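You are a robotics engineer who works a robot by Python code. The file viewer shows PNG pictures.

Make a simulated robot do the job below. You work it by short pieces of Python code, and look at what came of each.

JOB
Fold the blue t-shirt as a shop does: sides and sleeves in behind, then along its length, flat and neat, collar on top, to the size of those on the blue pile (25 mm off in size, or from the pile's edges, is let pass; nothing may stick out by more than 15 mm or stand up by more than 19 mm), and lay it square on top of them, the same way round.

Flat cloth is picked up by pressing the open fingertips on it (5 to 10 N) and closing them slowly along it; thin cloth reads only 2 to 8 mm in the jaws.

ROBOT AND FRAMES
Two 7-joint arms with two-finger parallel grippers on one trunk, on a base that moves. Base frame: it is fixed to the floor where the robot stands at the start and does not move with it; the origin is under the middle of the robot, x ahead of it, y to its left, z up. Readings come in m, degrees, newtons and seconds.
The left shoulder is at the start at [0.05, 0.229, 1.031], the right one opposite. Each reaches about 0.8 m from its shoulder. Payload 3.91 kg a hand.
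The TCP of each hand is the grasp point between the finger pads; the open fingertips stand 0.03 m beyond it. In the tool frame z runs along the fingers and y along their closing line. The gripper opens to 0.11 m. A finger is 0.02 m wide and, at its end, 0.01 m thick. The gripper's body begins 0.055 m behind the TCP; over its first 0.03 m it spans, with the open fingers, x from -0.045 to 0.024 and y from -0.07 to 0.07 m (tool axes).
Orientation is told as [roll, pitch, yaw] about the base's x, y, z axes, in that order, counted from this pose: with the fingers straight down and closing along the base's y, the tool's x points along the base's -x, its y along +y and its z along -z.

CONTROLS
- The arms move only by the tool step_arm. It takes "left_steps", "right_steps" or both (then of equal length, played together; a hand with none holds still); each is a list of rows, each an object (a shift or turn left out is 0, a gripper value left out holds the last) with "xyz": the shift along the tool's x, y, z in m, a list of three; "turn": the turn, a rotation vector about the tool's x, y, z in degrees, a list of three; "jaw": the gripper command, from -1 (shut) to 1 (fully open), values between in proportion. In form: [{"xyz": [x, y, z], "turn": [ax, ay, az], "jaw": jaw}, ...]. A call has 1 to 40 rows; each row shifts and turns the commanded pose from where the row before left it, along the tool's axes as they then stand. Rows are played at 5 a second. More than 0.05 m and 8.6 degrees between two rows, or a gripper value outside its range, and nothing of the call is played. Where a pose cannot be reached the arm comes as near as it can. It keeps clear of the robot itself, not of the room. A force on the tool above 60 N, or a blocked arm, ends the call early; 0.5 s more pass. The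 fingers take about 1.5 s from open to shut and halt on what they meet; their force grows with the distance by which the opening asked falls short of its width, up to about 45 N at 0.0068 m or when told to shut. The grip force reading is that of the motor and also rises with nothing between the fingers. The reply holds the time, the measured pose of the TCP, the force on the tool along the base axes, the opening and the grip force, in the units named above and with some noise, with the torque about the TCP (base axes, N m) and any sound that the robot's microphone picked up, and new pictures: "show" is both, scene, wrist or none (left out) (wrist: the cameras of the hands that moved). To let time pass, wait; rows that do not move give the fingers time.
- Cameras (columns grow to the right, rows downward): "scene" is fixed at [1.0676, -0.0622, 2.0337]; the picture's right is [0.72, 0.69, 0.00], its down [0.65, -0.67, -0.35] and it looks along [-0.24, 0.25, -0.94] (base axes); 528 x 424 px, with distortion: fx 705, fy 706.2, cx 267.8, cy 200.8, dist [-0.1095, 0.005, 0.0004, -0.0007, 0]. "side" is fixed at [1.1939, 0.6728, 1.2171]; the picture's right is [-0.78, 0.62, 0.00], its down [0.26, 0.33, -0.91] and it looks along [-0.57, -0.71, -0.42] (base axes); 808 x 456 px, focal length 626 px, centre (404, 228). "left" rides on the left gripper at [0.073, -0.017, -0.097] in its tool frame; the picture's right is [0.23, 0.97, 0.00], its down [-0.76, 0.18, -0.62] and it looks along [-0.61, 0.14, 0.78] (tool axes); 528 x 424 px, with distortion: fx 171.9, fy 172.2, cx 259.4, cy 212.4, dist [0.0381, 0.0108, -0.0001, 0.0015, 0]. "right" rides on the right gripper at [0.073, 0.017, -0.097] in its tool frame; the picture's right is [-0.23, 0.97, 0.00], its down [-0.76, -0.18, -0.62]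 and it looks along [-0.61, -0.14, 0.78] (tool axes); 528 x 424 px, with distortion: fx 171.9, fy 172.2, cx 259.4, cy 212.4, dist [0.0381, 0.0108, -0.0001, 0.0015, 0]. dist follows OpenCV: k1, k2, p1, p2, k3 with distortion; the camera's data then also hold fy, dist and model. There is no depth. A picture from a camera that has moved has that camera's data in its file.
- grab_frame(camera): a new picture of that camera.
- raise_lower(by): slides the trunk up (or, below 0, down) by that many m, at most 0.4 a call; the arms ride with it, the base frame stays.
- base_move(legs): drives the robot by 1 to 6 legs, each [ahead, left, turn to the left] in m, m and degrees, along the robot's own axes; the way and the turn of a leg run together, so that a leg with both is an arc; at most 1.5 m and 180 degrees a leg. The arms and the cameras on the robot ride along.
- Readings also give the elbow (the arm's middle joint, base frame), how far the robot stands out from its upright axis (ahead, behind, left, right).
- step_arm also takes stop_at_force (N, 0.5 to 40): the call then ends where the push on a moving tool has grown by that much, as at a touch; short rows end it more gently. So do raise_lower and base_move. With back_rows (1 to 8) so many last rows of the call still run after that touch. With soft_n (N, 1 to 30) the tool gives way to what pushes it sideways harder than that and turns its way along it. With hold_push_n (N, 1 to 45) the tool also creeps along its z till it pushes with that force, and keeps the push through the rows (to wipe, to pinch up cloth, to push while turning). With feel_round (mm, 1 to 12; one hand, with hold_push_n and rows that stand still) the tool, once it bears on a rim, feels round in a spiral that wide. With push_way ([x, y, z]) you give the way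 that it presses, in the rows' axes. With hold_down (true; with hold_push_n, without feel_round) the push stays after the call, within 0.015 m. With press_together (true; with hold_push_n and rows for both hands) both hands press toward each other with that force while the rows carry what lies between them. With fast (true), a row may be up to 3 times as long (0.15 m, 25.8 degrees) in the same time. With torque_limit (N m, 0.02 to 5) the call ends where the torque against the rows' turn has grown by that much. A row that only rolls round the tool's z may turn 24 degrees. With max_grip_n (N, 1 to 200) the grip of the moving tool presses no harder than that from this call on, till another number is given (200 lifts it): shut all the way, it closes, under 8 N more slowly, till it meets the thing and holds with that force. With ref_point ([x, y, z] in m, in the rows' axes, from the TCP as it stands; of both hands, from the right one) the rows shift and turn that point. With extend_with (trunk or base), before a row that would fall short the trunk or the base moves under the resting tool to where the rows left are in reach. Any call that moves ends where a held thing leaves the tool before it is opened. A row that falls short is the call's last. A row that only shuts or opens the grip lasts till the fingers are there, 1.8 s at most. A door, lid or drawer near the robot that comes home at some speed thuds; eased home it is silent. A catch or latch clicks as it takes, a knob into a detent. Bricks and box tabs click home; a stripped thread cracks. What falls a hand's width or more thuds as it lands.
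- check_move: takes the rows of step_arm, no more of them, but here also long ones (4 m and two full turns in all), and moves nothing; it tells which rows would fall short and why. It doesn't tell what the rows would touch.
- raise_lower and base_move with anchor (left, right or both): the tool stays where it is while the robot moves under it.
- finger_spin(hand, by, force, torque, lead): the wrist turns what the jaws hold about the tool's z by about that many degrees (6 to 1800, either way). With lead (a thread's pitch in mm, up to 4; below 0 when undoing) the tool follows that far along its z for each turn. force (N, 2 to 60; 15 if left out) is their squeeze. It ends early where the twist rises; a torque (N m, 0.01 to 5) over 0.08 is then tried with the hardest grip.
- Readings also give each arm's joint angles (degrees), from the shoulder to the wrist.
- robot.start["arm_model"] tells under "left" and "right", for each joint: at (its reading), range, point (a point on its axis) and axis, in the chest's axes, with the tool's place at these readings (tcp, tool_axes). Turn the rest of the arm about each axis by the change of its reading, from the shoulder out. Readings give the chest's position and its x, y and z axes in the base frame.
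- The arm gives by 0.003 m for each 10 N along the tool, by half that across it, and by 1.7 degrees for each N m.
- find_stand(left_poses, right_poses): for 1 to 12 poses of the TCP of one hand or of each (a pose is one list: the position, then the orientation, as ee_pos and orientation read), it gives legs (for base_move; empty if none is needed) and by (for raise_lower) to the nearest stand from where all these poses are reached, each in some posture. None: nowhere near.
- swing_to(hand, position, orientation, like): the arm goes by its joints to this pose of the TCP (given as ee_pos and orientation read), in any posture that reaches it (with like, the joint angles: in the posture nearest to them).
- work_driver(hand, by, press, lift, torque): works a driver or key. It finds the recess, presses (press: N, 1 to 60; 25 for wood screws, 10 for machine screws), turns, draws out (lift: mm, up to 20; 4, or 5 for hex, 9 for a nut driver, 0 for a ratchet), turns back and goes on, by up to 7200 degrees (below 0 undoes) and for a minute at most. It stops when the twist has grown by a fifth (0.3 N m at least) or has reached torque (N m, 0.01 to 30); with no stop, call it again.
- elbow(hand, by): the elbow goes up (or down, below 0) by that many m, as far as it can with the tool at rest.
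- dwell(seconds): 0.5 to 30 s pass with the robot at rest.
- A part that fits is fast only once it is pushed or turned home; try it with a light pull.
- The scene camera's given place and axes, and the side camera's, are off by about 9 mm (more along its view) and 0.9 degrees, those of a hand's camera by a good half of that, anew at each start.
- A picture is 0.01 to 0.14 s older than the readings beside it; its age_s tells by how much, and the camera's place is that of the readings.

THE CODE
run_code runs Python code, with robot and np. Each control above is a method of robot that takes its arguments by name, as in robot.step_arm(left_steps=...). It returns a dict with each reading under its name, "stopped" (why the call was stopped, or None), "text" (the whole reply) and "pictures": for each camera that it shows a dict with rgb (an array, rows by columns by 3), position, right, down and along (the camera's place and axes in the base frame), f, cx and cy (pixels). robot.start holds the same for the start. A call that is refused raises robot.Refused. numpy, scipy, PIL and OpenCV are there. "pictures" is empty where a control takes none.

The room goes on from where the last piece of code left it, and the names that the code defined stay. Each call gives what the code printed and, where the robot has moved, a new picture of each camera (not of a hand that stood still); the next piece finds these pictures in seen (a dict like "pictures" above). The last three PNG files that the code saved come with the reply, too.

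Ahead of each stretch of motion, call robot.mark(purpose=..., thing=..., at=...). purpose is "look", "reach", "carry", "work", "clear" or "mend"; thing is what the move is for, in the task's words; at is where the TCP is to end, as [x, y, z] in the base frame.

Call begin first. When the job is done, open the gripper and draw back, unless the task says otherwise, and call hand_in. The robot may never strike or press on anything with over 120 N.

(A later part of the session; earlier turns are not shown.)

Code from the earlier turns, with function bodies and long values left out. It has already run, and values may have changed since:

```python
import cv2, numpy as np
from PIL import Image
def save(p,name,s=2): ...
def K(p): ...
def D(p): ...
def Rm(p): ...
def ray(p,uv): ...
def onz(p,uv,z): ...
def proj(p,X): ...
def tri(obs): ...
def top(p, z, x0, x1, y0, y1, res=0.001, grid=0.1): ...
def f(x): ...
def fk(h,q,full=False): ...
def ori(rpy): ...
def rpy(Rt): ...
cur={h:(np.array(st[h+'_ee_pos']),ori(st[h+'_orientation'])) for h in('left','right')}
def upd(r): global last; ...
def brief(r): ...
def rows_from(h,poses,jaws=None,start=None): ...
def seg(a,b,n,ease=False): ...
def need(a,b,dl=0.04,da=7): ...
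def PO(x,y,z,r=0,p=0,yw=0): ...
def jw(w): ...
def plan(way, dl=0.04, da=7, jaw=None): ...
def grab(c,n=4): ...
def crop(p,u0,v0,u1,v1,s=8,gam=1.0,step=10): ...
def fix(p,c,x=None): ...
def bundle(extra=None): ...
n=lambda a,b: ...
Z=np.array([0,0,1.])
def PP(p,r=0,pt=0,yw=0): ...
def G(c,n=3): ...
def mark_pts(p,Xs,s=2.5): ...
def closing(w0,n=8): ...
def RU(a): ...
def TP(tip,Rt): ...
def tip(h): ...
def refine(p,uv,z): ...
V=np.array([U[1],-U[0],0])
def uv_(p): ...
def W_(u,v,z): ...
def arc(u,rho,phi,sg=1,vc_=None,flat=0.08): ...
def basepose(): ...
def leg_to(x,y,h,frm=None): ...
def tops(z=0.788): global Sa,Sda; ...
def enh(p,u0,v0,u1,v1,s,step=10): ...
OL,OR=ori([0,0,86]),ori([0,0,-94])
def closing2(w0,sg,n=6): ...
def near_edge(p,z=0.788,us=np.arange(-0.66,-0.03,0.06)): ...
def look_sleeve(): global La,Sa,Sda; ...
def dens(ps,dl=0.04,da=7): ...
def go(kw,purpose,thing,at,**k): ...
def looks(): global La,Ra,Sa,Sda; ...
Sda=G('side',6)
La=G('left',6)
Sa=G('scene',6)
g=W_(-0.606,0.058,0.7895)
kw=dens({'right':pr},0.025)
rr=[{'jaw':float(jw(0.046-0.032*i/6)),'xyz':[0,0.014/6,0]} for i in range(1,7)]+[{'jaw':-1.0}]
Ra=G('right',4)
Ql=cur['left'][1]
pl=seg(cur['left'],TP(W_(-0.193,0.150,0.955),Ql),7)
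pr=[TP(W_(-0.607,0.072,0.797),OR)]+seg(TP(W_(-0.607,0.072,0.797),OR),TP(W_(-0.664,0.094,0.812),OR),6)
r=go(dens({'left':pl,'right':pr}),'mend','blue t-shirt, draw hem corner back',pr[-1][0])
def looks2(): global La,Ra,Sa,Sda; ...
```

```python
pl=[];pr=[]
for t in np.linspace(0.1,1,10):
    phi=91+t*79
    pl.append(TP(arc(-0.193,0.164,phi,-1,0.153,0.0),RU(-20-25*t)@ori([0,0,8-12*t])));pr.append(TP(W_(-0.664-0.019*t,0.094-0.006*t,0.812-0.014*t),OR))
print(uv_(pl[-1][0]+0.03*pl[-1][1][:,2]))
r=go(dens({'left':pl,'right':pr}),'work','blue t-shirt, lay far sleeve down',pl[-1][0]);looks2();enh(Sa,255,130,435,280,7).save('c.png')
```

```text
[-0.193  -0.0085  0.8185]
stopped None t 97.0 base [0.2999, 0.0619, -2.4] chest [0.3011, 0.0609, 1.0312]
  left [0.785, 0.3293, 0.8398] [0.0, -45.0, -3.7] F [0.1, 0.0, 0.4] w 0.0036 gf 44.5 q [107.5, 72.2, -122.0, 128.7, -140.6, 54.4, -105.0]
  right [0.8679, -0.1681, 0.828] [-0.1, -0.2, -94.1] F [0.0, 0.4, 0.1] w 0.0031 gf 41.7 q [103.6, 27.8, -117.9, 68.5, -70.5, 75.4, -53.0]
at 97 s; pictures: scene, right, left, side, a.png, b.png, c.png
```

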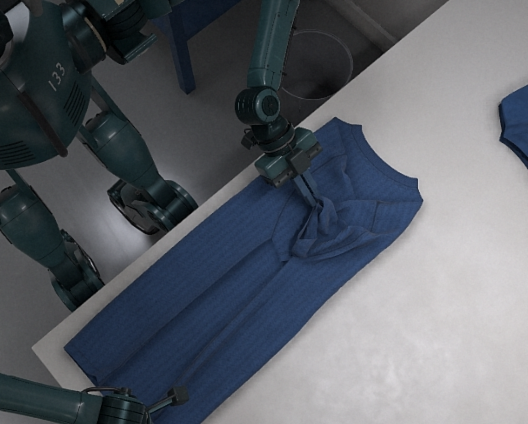

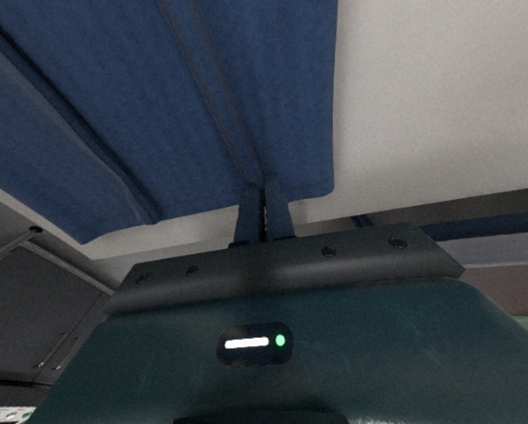

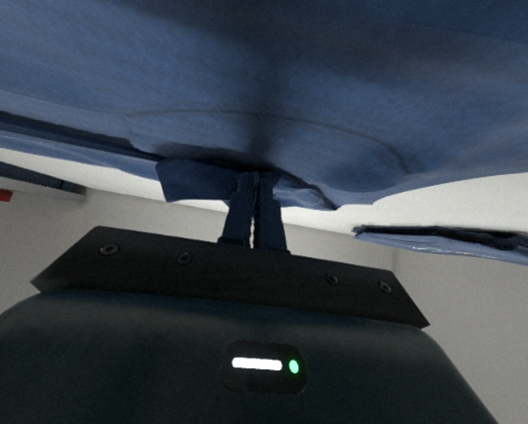

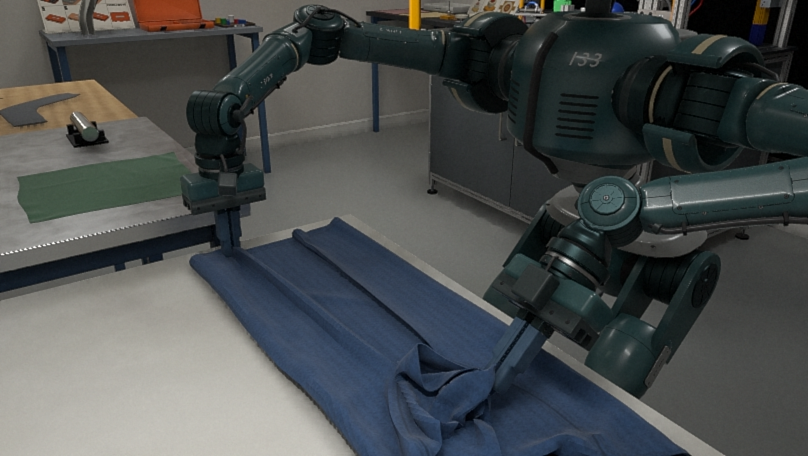

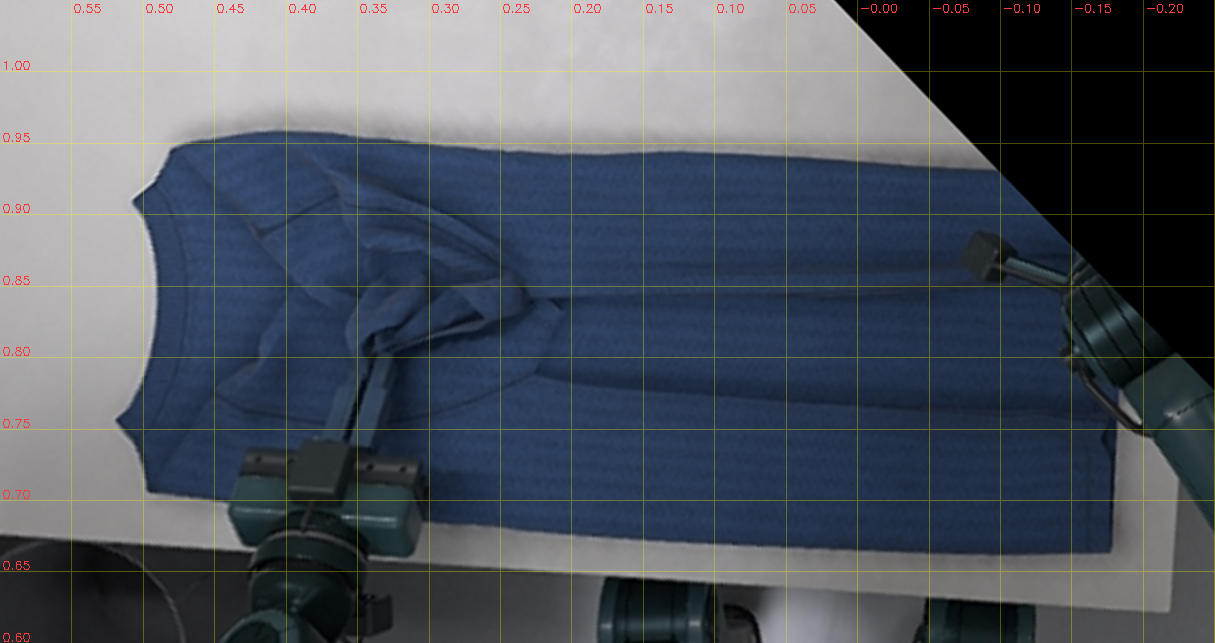

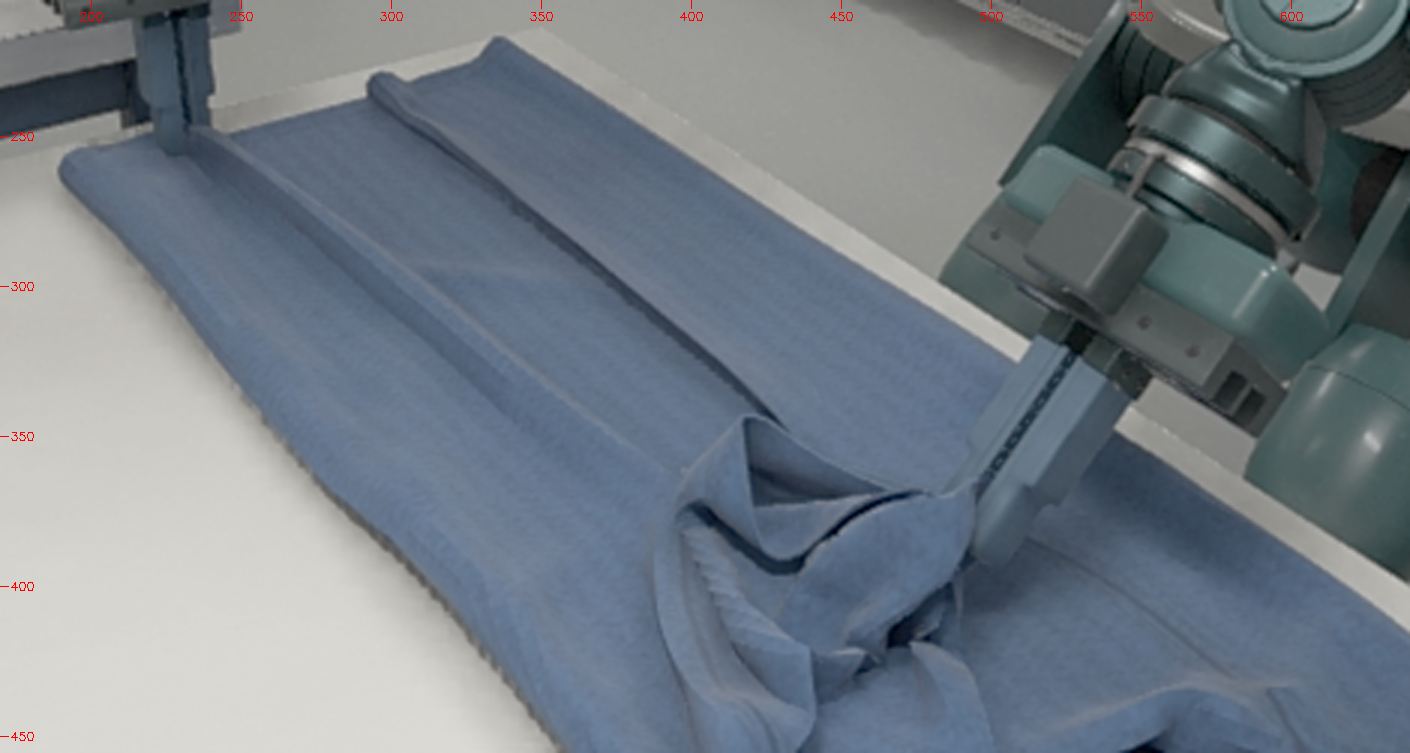

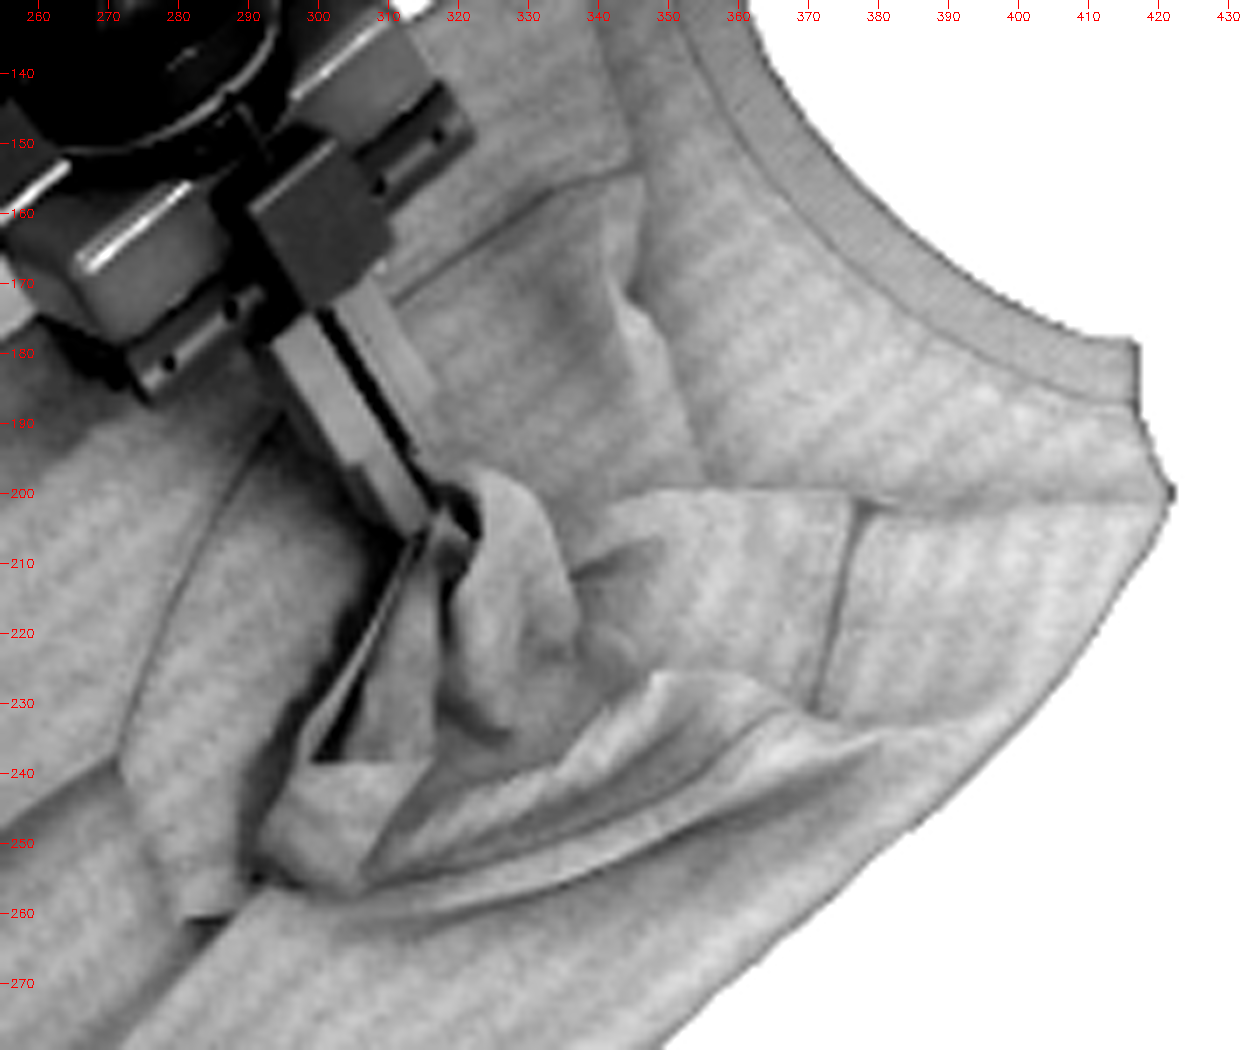

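```python
tl,tr=tip('left'),tip('right');Ql,Qr=cur['left'][1],cur['right'][1]
offs=[(0,0.0),(0,0.001),(0.004,0.004),(0.014,0.016),(0.02,0.04),(0.015,0.065)]
J=[jw(w) for w in (0.015,0.03,0.04,0.04,0.04,0.04)]
psL=[TP(tl-V*a+Z*b,RU(8*max(0,i-2))@Ql) for i,(a,b) in enumerate(offs)]
psR=[TP(tr-V*a+Z*b,Qr) for a,b in [(0.003,0),(0.01,0),(0.016,0.002),(0.018,0.012),(0.018,0.035),(0.018,0.06)]]
r=go(dict(left_steps=rows_from('left',psL,J),right_steps=rows_from('right',psR,J)),'clear','blue t-shirt, far side',psL[-1][0]);looks2()
enh(Sa,275,170,385,275,10).save('c.png');crop(Sda,370,325,540,456,8,0.6,10).save('b.png');crop(La,140,60,360,230,6,0.6,10).save('a.png')
```

```text
stopped None t 98.7 base [0.2999, 0.0619, -2.4] chest [0.301, 0.0611, 1.031]
  left [0.7805, 0.3294, 0.9116] [0.1, -21.1, -3.8] F [0.1, 0.1, 0.2] w 0.0396 gf 0.0 q [119.9, 64.1, -114.5, 115.5, -93.5, 73.1, -130.4]
  right [0.8501, -0.1678, 0.8887] [-0.1, -0.2, -94.1] F [0.1, 0.0, -0.2] w 0.04 gf 0.0 q [110.3, 30.8, -115.6, 74.1, -69.1, 81.3, -50.6]
at 99 s; pictures: scene, right, left, side, c.png, b.png, a.png
```

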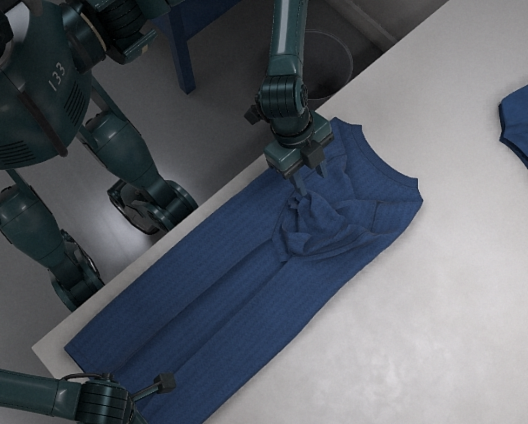

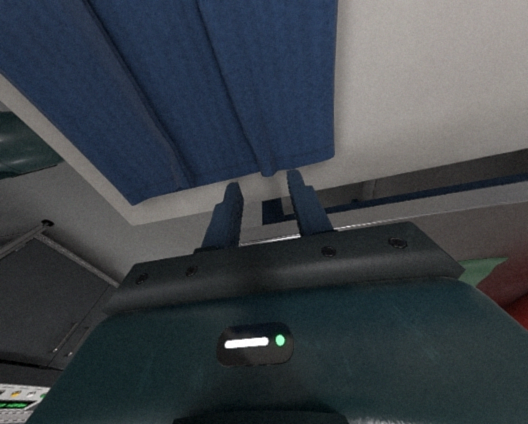

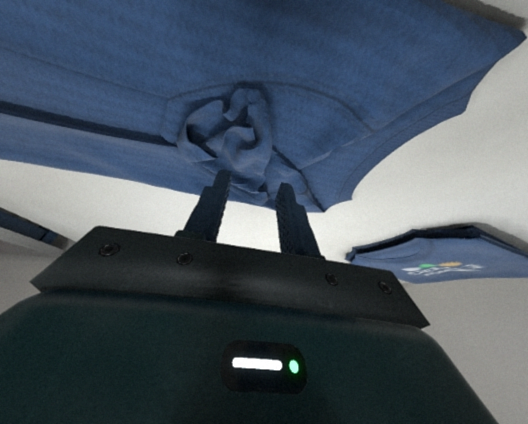

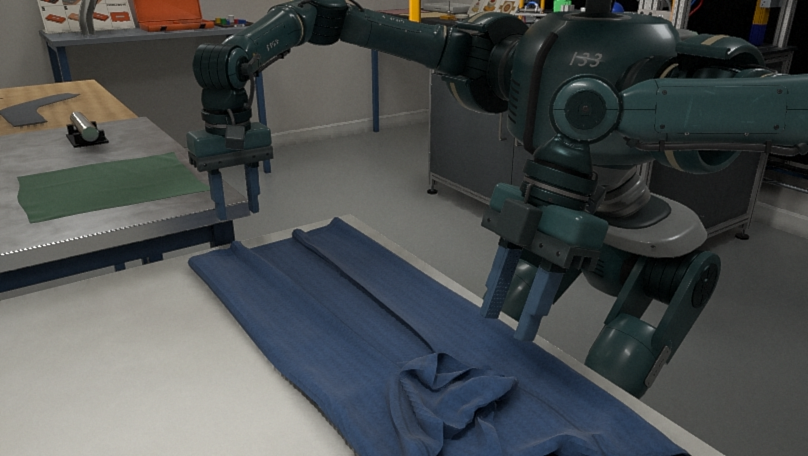

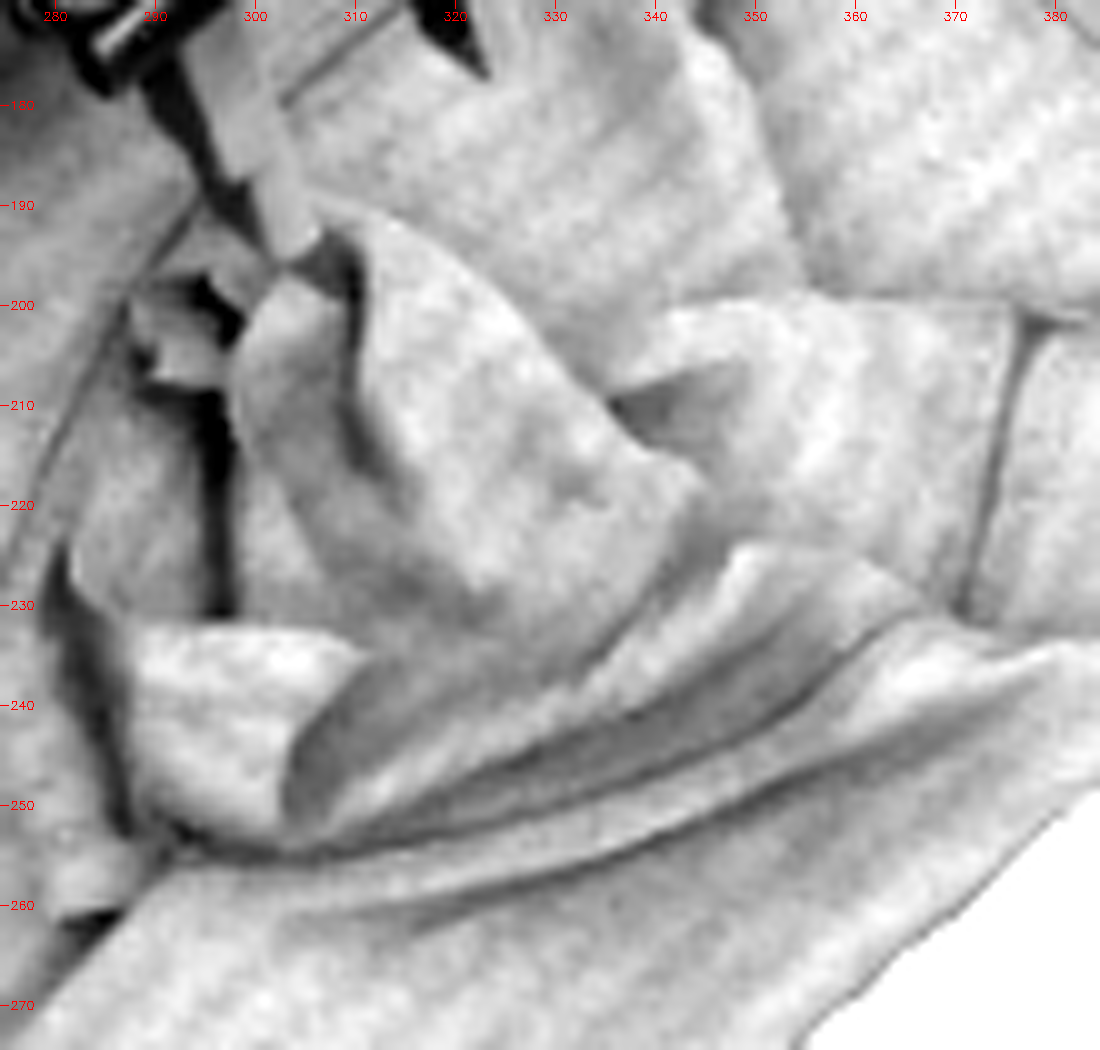

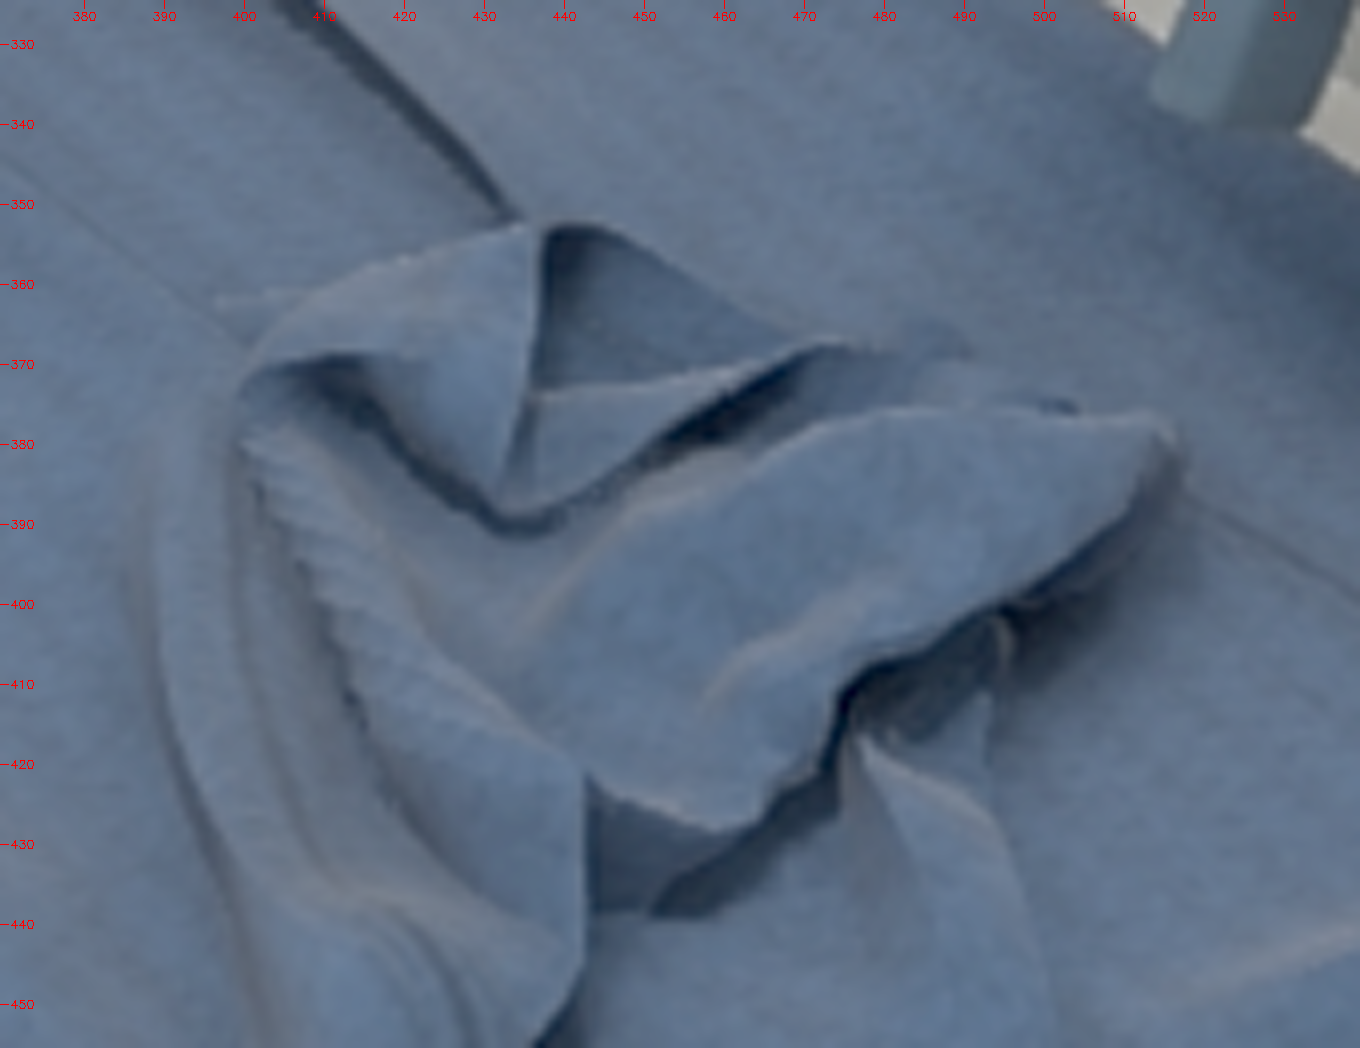

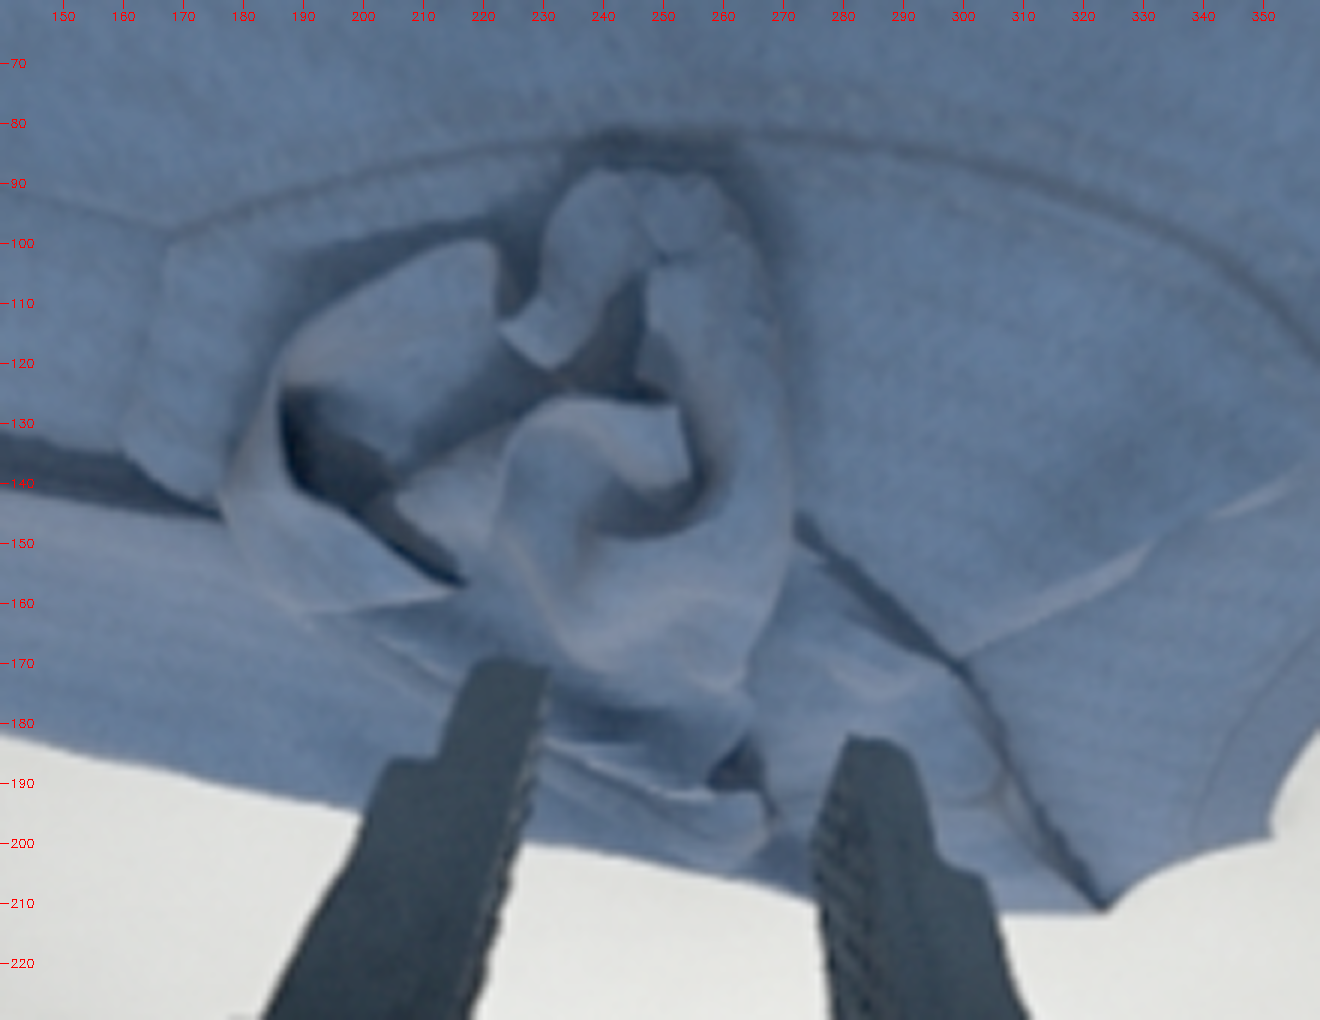

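```python
Lb=La;Sb=Sa;Sdb=Sda
for n_,o in {'T':[(La,(252.3,127)),(Sa,(303,196))],'T2':[(La,(252.3,127)),(Sda,(513,377))],'T3':[(La,(252.3,127)),(Sda,(503,375))],'C':[(La,(187,124)),(Sda,(441,352)),(Sa,(282,229))],'wall':[(La,(232,126)),(Sa,(297,207))],'bk':[(La,(232,121)),(Sa,(297,209))]}.items():
    X,e=tri(o);print(n_,X.round(4),uv_(X),e)
g=np.array([0.785,0.322,0.868])
kw=dens({'left':[TP(g,RU(-12)@OL)]},0.03,8);kw['left_steps'][0]['jaw']=jw(0.026)
r=go(kw,'mend','blue t-shirt, far sleeve tip',g+Z*0.03)
La=G('left',8);Sa=G('scene',6);crop(La,160,40,350,230,6,0.6,10).save('a.png')
```

```text
T [0.7822 0.3186 0.8174] [-0.2038 -0.0312  0.8174] [0.0007, 0.0007]
T2 [0.7791 0.3228 0.8162] [-0.1998 -0.0346  0.8162] [0.0057, 0.0057]
T3 [0.783  0.3185 0.815 ] [-0.2038 -0.0304  0.815 ] [0.0007, 0.0007]
C [0.7994 0.247  0.8094] [-0.274  -0.0091  0.8094] [0.0032, 0.0043, 0.0026]
wall [0.7881 0.2973 0.8125] [-0.2246 -0.0238  0.8125] [0.0002, 0.0002]
bk [0.7887 0.2964 0.8041] [-0.2255 -0.0232  0.8041] [0.0003, 0.0003]
stopped None t 101.5 base [0.3, 0.0619, -2.4] chest [0.3011, 0.0607, 1.0288]
  left [0.779, 0.3221, 0.8969] [-11.7, 0.0, 86.0] F [-0.3, 0.2, 0.3] w 0.0256 gf 0.1 q [118.2, 59.1, -115.0, 109.3, -85.2, 76.9, -43.8]
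  right [0.85, -0.1674, 0.8881] [-0.2, -0.2, -94.0] F [0.0, 0.2, 0.1] w 0.04 gf 0.1 q [110.4, 30.8, -115.6, 74.0, -69.0, 81.5, -50.6]
at 102 s; pictures: scene, left, side, a.png
```

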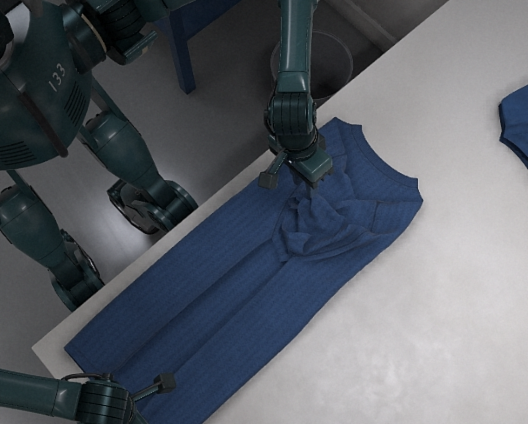

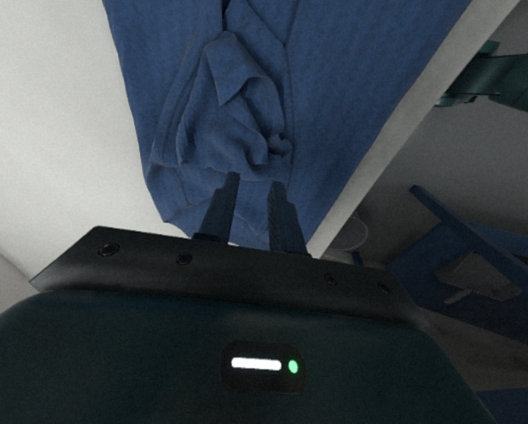

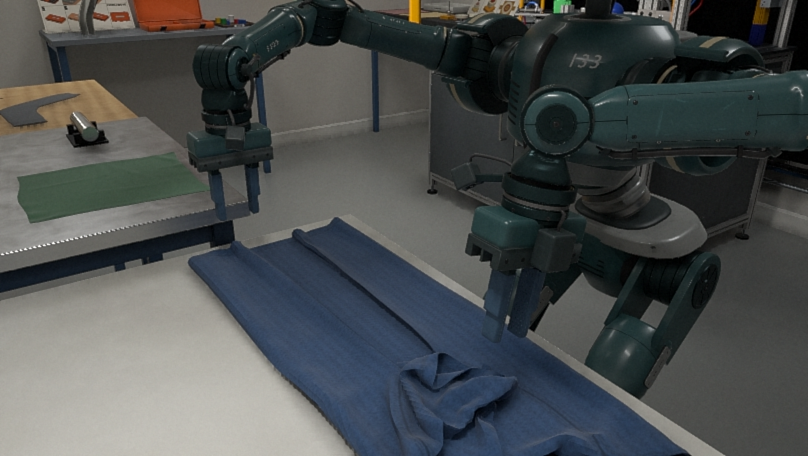

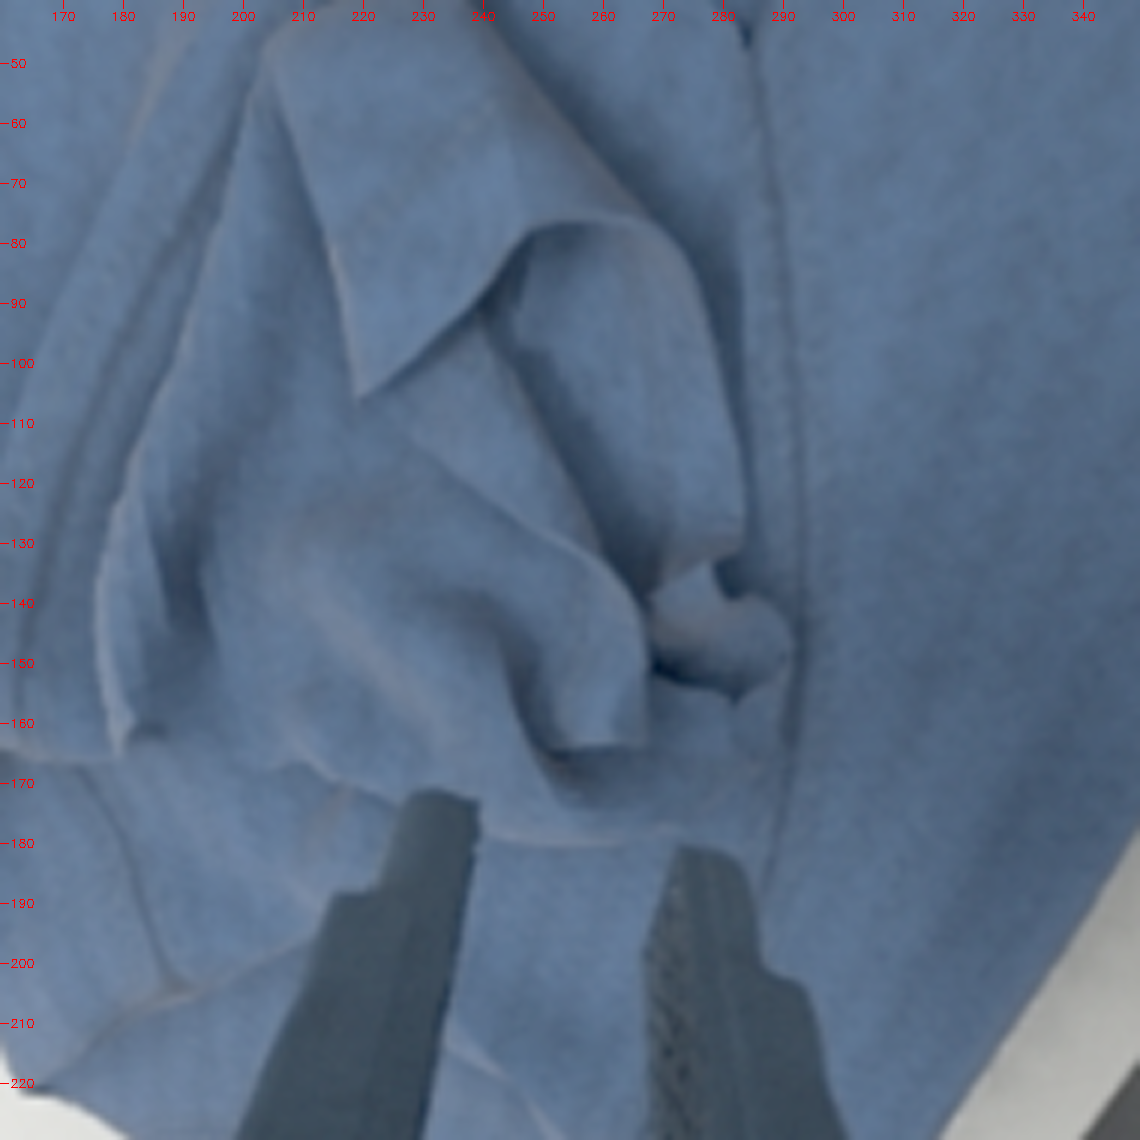

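```python
for n_,o in {'corner':[(La,(267,164)),(Lb,(252.3,127))],'notch':[(La,(282,156)),(Lb,(248,103))],'C':[(La,(219,106)),(Lb,(217,157))],'wall':[(La,(262,137)),(Lb,(232,126))]}.items():
    X,e=tri(o);print(n_,X.round(4),uv_(X),e)
Lc=La
robot.mark(purpose='mend',thing='blue t-shirt, pin the far fold',at=[float(v) for v in W_(-0.19,0.125,0.82)])
r=upd(robot.base_move(legs=[leg_to(0.425,0.215,0)],anchor='left'));brief(r)
ORp=ori([0,0,-184]);pin=W_(-0.195,0.123,0.789)
a0=cur['right'];mid=TP(W_(-0.36,0.14,0.87),ori([0,0,-140]))
kw=dens({'right':[mid,TP(pin+Z*0.05,ORp),TP(pin+Z*0.016,ORp)]},0.04,8);kw['right_steps'][0]['jaw']=jw(0.07)
r=go(kw,'mend','blue t-shirt, pin the far fold',pin+Z*0.03)
Ra=G('right',4);save(Ra,'a.png',2.5)
```

```text
corner [0.7848 0.3191 0.815 ] [-0.2031 -0.0287  0.815 ] [0.0017, 0.0017]
notch [0.7714 0.3121 0.8004] [-0.211  -0.0415  0.8004] [0.0017, 0.0017]
C [0.8441 0.278  0.8021] [-0.2399  0.0333  0.8021] [0.002, 0.002]
wall [0.7967 0.2971 0.8021] [-0.2242 -0.0153  0.8021] [0.0017, 0.0017]
stopped None t 105.9 base [0.4229, 0.2181, -0.1] chest [0.424, 0.2167, 1.0291]
  left [0.7782, 0.3233, 0.8967] [-12.0, 0.2, 85.8] F [0.0, 0.1, 0.1] w 0.0256 gf 0.0 q [120.4, 37.0, -109.6, 129.9, -83.7, 73.4, -4.5]
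  right [0.9811, 0.0101, 0.8878] [-0.2, -0.2, -91.8] F [0.0, 0.3, -0.3] w 0.04 gf 0.2 q [110.4, 30.8, -115.6, 74.0, -69.0, 81.5, -50.6]
stopped None t 109.2 base [0.4228, 0.218, -0.1] chest [0.4237, 0.2166, 1.0294]
  left [0.7781, 0.3234, 0.8967] [-12.0, 0.2, 85.8] F [0.1, 0.3, 0.3] w 0.0256 gf 0.2 q [120.4, 37.0, -109.6, 129.9, -83.8, 73.3, -4.5]
  right [0.936, 0.3167, 0.8353] [-0.1, 0.1, 176.0] F [0.1, 0.0, 0.0] w 0.07 gf 0.0 q [103.7, -13.9, -118.2, 51.1, -59.0, 75.3, 61.5]
at 109 s; pictures: scene, right, side, a.png
```

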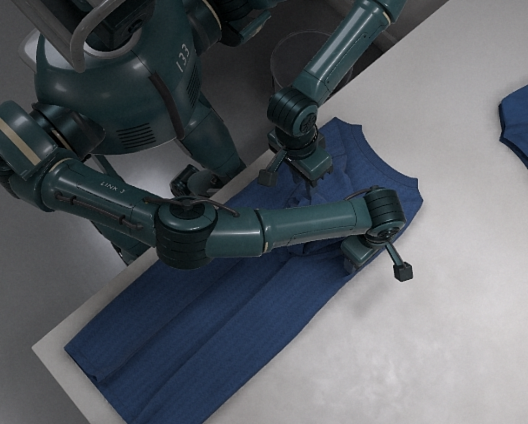

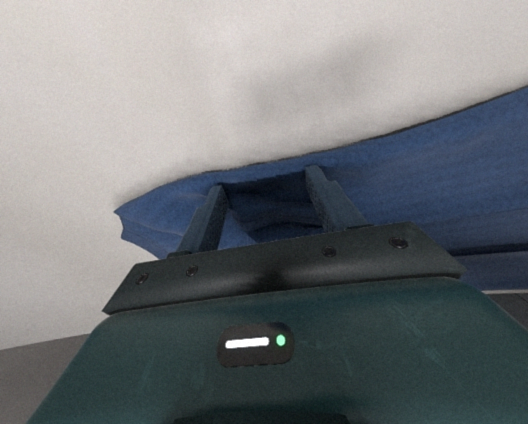

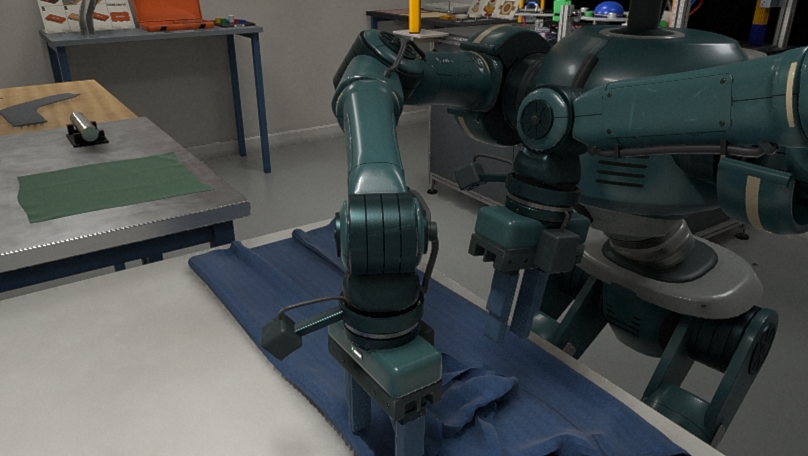

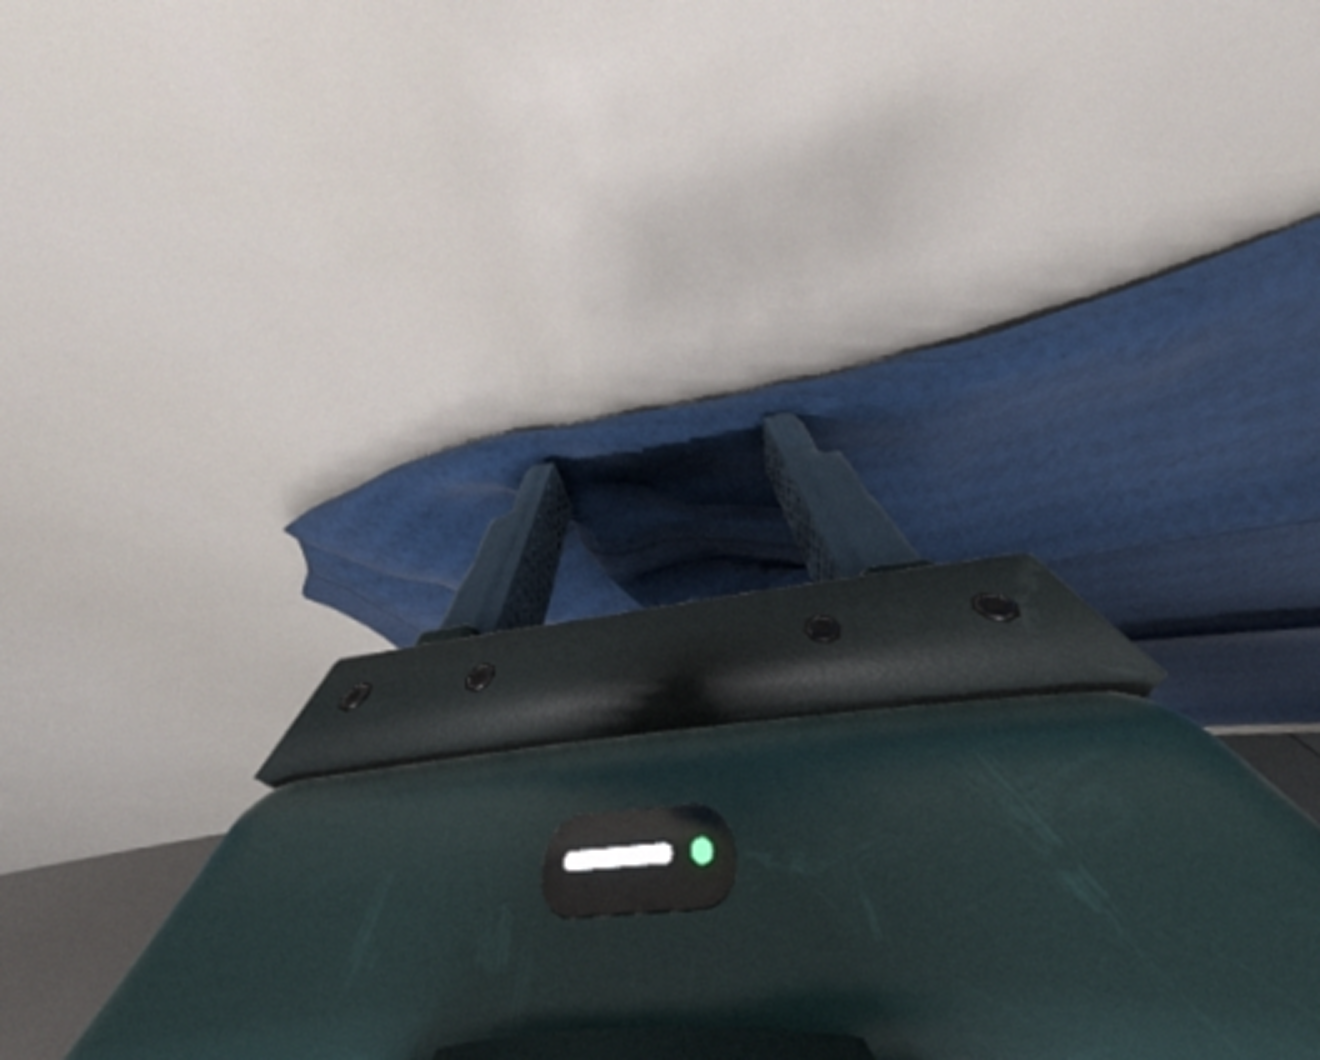

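```python
pin=W_(-0.197,0.128,0.789)
r=go(dens({'right':[TP(pin+Z*0.008,ORp),TP(pin+Z*0.004,ORp)]}),'work','blue t-shirt, pin the far fold',pin+Z*0.03)
r=upd(robot.step_arm(right_steps=[{}]*5,hold_push_n=5,hold_down=True));brief(r)
g=W_(-0.209,-0.027,0.8035)
r=go(dens({'left':[TP(g+Z*0.03,OL),TP(g+Z*0.008,OL),TP(g,OL)]},0.025),'mend','blue t-shirt, far sleeve cuff',g+Z*0.03)
La=G('left',6);crop(La,180,90,330,240,7,0.6,10).save('a.png')
```

```text
stopped None t 110.3 base [0.4228, 0.218, -0.1] chest [0.4238, 0.2165, 1.0295]
  left [0.7782, 0.3233, 0.8969] [-12.0, 0.2, 85.8] F [0.0, 0.2, 0.2] w 0.0256 gf 0.1 q [120.4, 37.0, -109.6, 129.9, -83.8, 73.3, -4.5]
  right [0.942, 0.3136, 0.8234] [-0.1, 0.1, 176.1] F [-0.1, -0.3, 1.1] w 0.07 gf 0.1 q [102.0, -14.2, -118.9, 49.4, -59.6, 74.7, 60.3]
stopped None t 111.5 base [0.4228, 0.218, -0.1] chest [0.4236, 0.2165, 1.0295]
  left [0.7781, 0.3232, 0.8969] [-12.0, 0.2, 85.8] F [0.0, 0.2, 0.2] w 0.0256 gf 0.1 q [120.4, 37.0, -109.6, 129.9, -83.8, 73.3, -4.5]
  right [0.942, 0.3136, 0.8194] [-0.1, 0.2, 176.1] F [0.2, -0.6, 3.8] w 0.07 gf 0.1 q [101.6, -14.2, -119.1, 49.3, -59.8, 74.4, 60.3]
stopped None t 112.5 base [0.4228, 0.218, -0.1] chest [0.4236, 0.2164, 1.0295]
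  left [0.7854, 0.3127, 0.8332] [0.1, -0.1, 85.8] F [0.2, -0.1, 0.1] w 0.0256 gf 0.1 q [109.9, 32.0, -112.8, 120.1, -80.8, 71.7, -10.9]
  right [0.9423, 0.314, 0.8189] [0.2, -0.1, 176.1] F [-0.1, -1.0, 4.6] w 0.0699 gf 0.1 q [101.3, -14.6, -119.1, 48.5, -59.7, 74.9, 59.9]
at 113 s; pictures: scene, right, left, side, a.png
```

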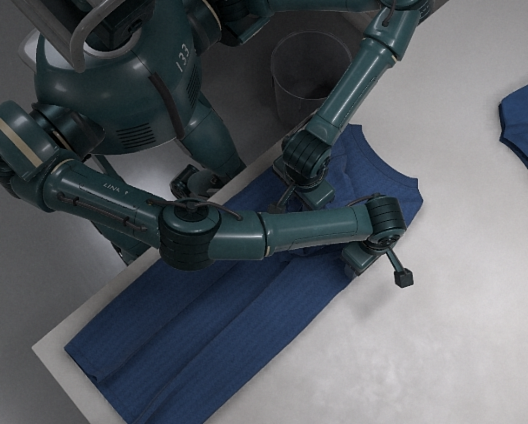

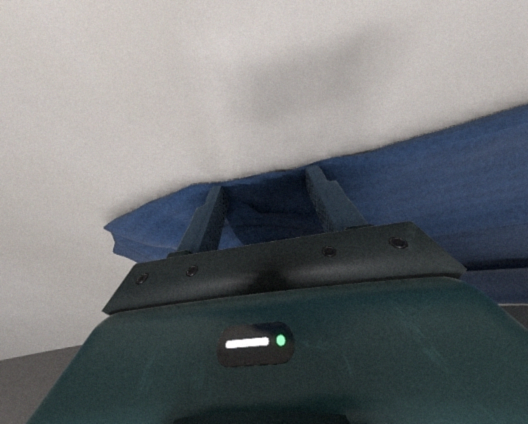

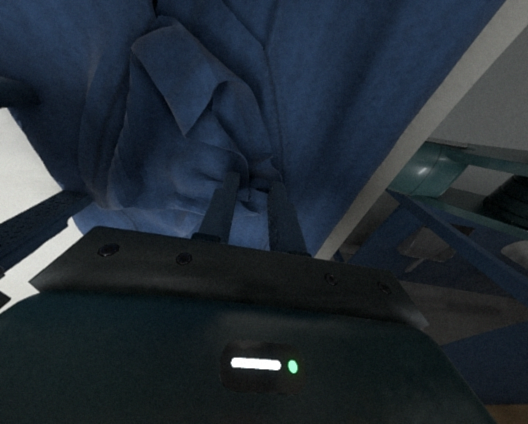

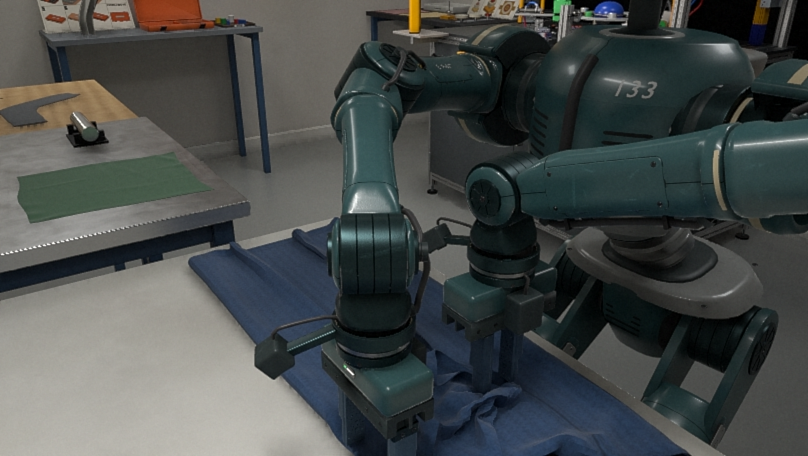

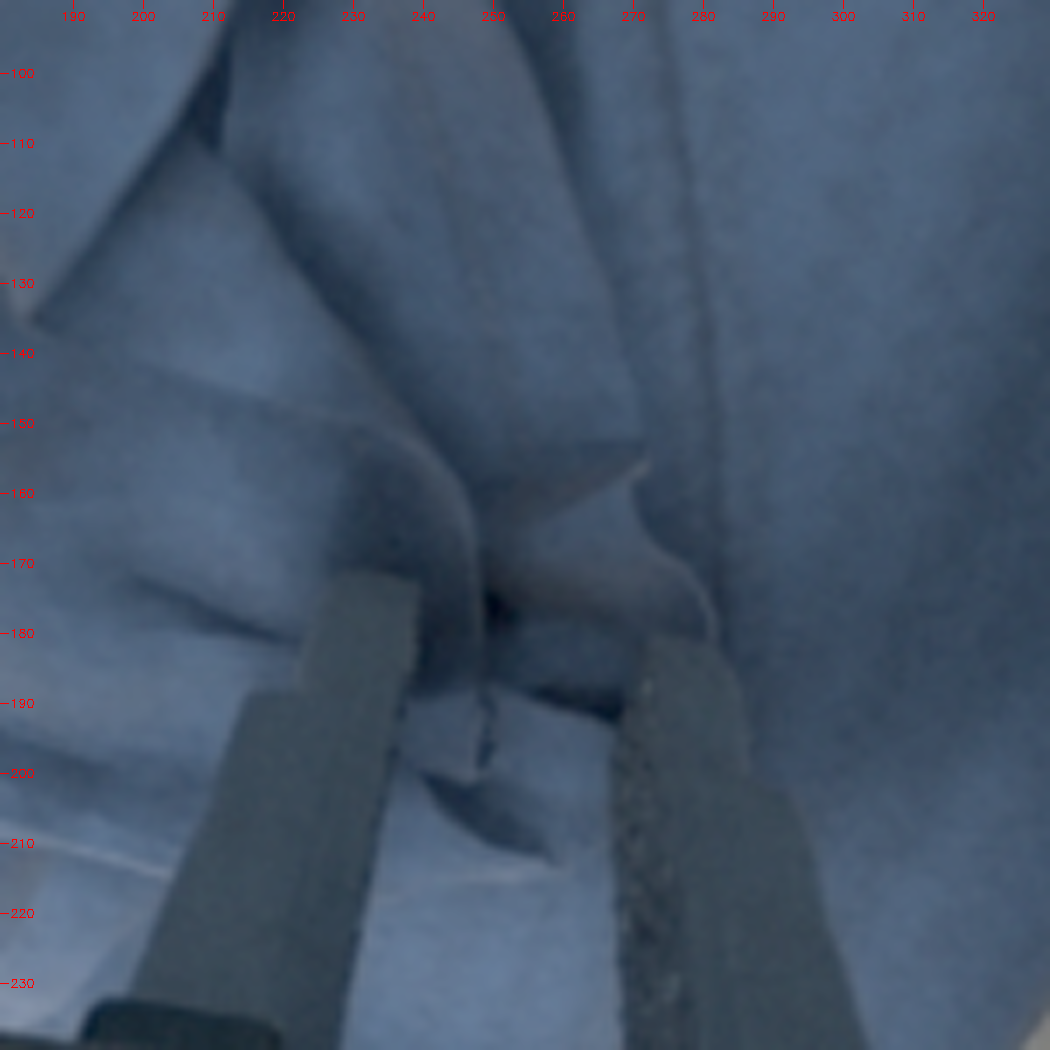

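```python
robot.mark(purpose='work',thing='blue t-shirt, grip far cuff',at=[float(v) for v in cur['left'][0]])
r=upd(robot.step_arm(left_steps=[{'xyz':[-0.003,0,0]},{'jaw':jw(0.014)},{'jaw':-1.0}],max_grip_n=40));brief(r)
pl=[TP(W_(-0.205,-0.029,0.818),OL),TP(W_(-0.2,-0.036,0.835),RU(-3)@OL),TP(W_(-0.192,-0.052,0.84),RU(-6)@OL),TP(W_(-0.186,-0.07,0.838),RU(-8)@OL)]
r=go(dens({'left':pl},0.012),'mend','blue t-shirt, draw far sleeve out',pl[-1][0],stop_at_force=1.5)
def looks3():
    global Sa,Sda,La
    Sa=G('scene',4);Sda=G('side',6);La=G('left',8)
    crop(La,60,0,340,245,5,0.6,20).save('a.png');crop(Sda,380,300,620,456,5,0.6,20).save('b.png')
looks3();print(uv_(tip('left')))
```

```text
stopped None t 114.4 base [0.4228, 0.218, -0.1] chest [0.4235, 0.2164, 1.0294]
  left [0.7858, 0.3154, 0.8332] [0.0, -0.1, 85.8] F [0.0, -0.2, 0.1] w 0.0014 gf 44.7 q [109.9, 32.6, -112.9, 120.3, -81.0, 71.8, -11.3]
  right [0.9423, 0.3139, 0.819] [0.1, -0.1, 176.1] F [-0.3, -0.9, 4.4] w 0.0699 gf 0.1 q [101.3, -14.6, -119.1, 48.5, -59.7, 74.9, 59.9]
stopped stopped in row 8 (left hand): the force on the tool changed by as much as was asked; the commanded pose now lies on the row's line, as far along as the tool got t 118.2 base [0.4228, 0.218, -0.1] chest [0.4236, 0.2164, 1.0292]
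  left [0.7426, 0.339, 0.8683] [-7.7, 0.2, 86.1] F [0.9, -0.2, -0.2] w 0.0014 gf 44.9 q [118.0, 39.9, -111.9, 135.9, -85.0, 72.4, -1.4]
  right [0.9421, 0.3141, 0.8189] [0.1, -0.1, 176.1] F [-1.0, -1.0, 5.2] w 0.0699 gf 0.0 q [101.3, -14.6, -119.0, 48.5, -59.7, 75.0, 59.9]
[-0.1863 -0.0681  0.8386]
at 118 s; pictures: scene, left, side, a.png, b.png
```

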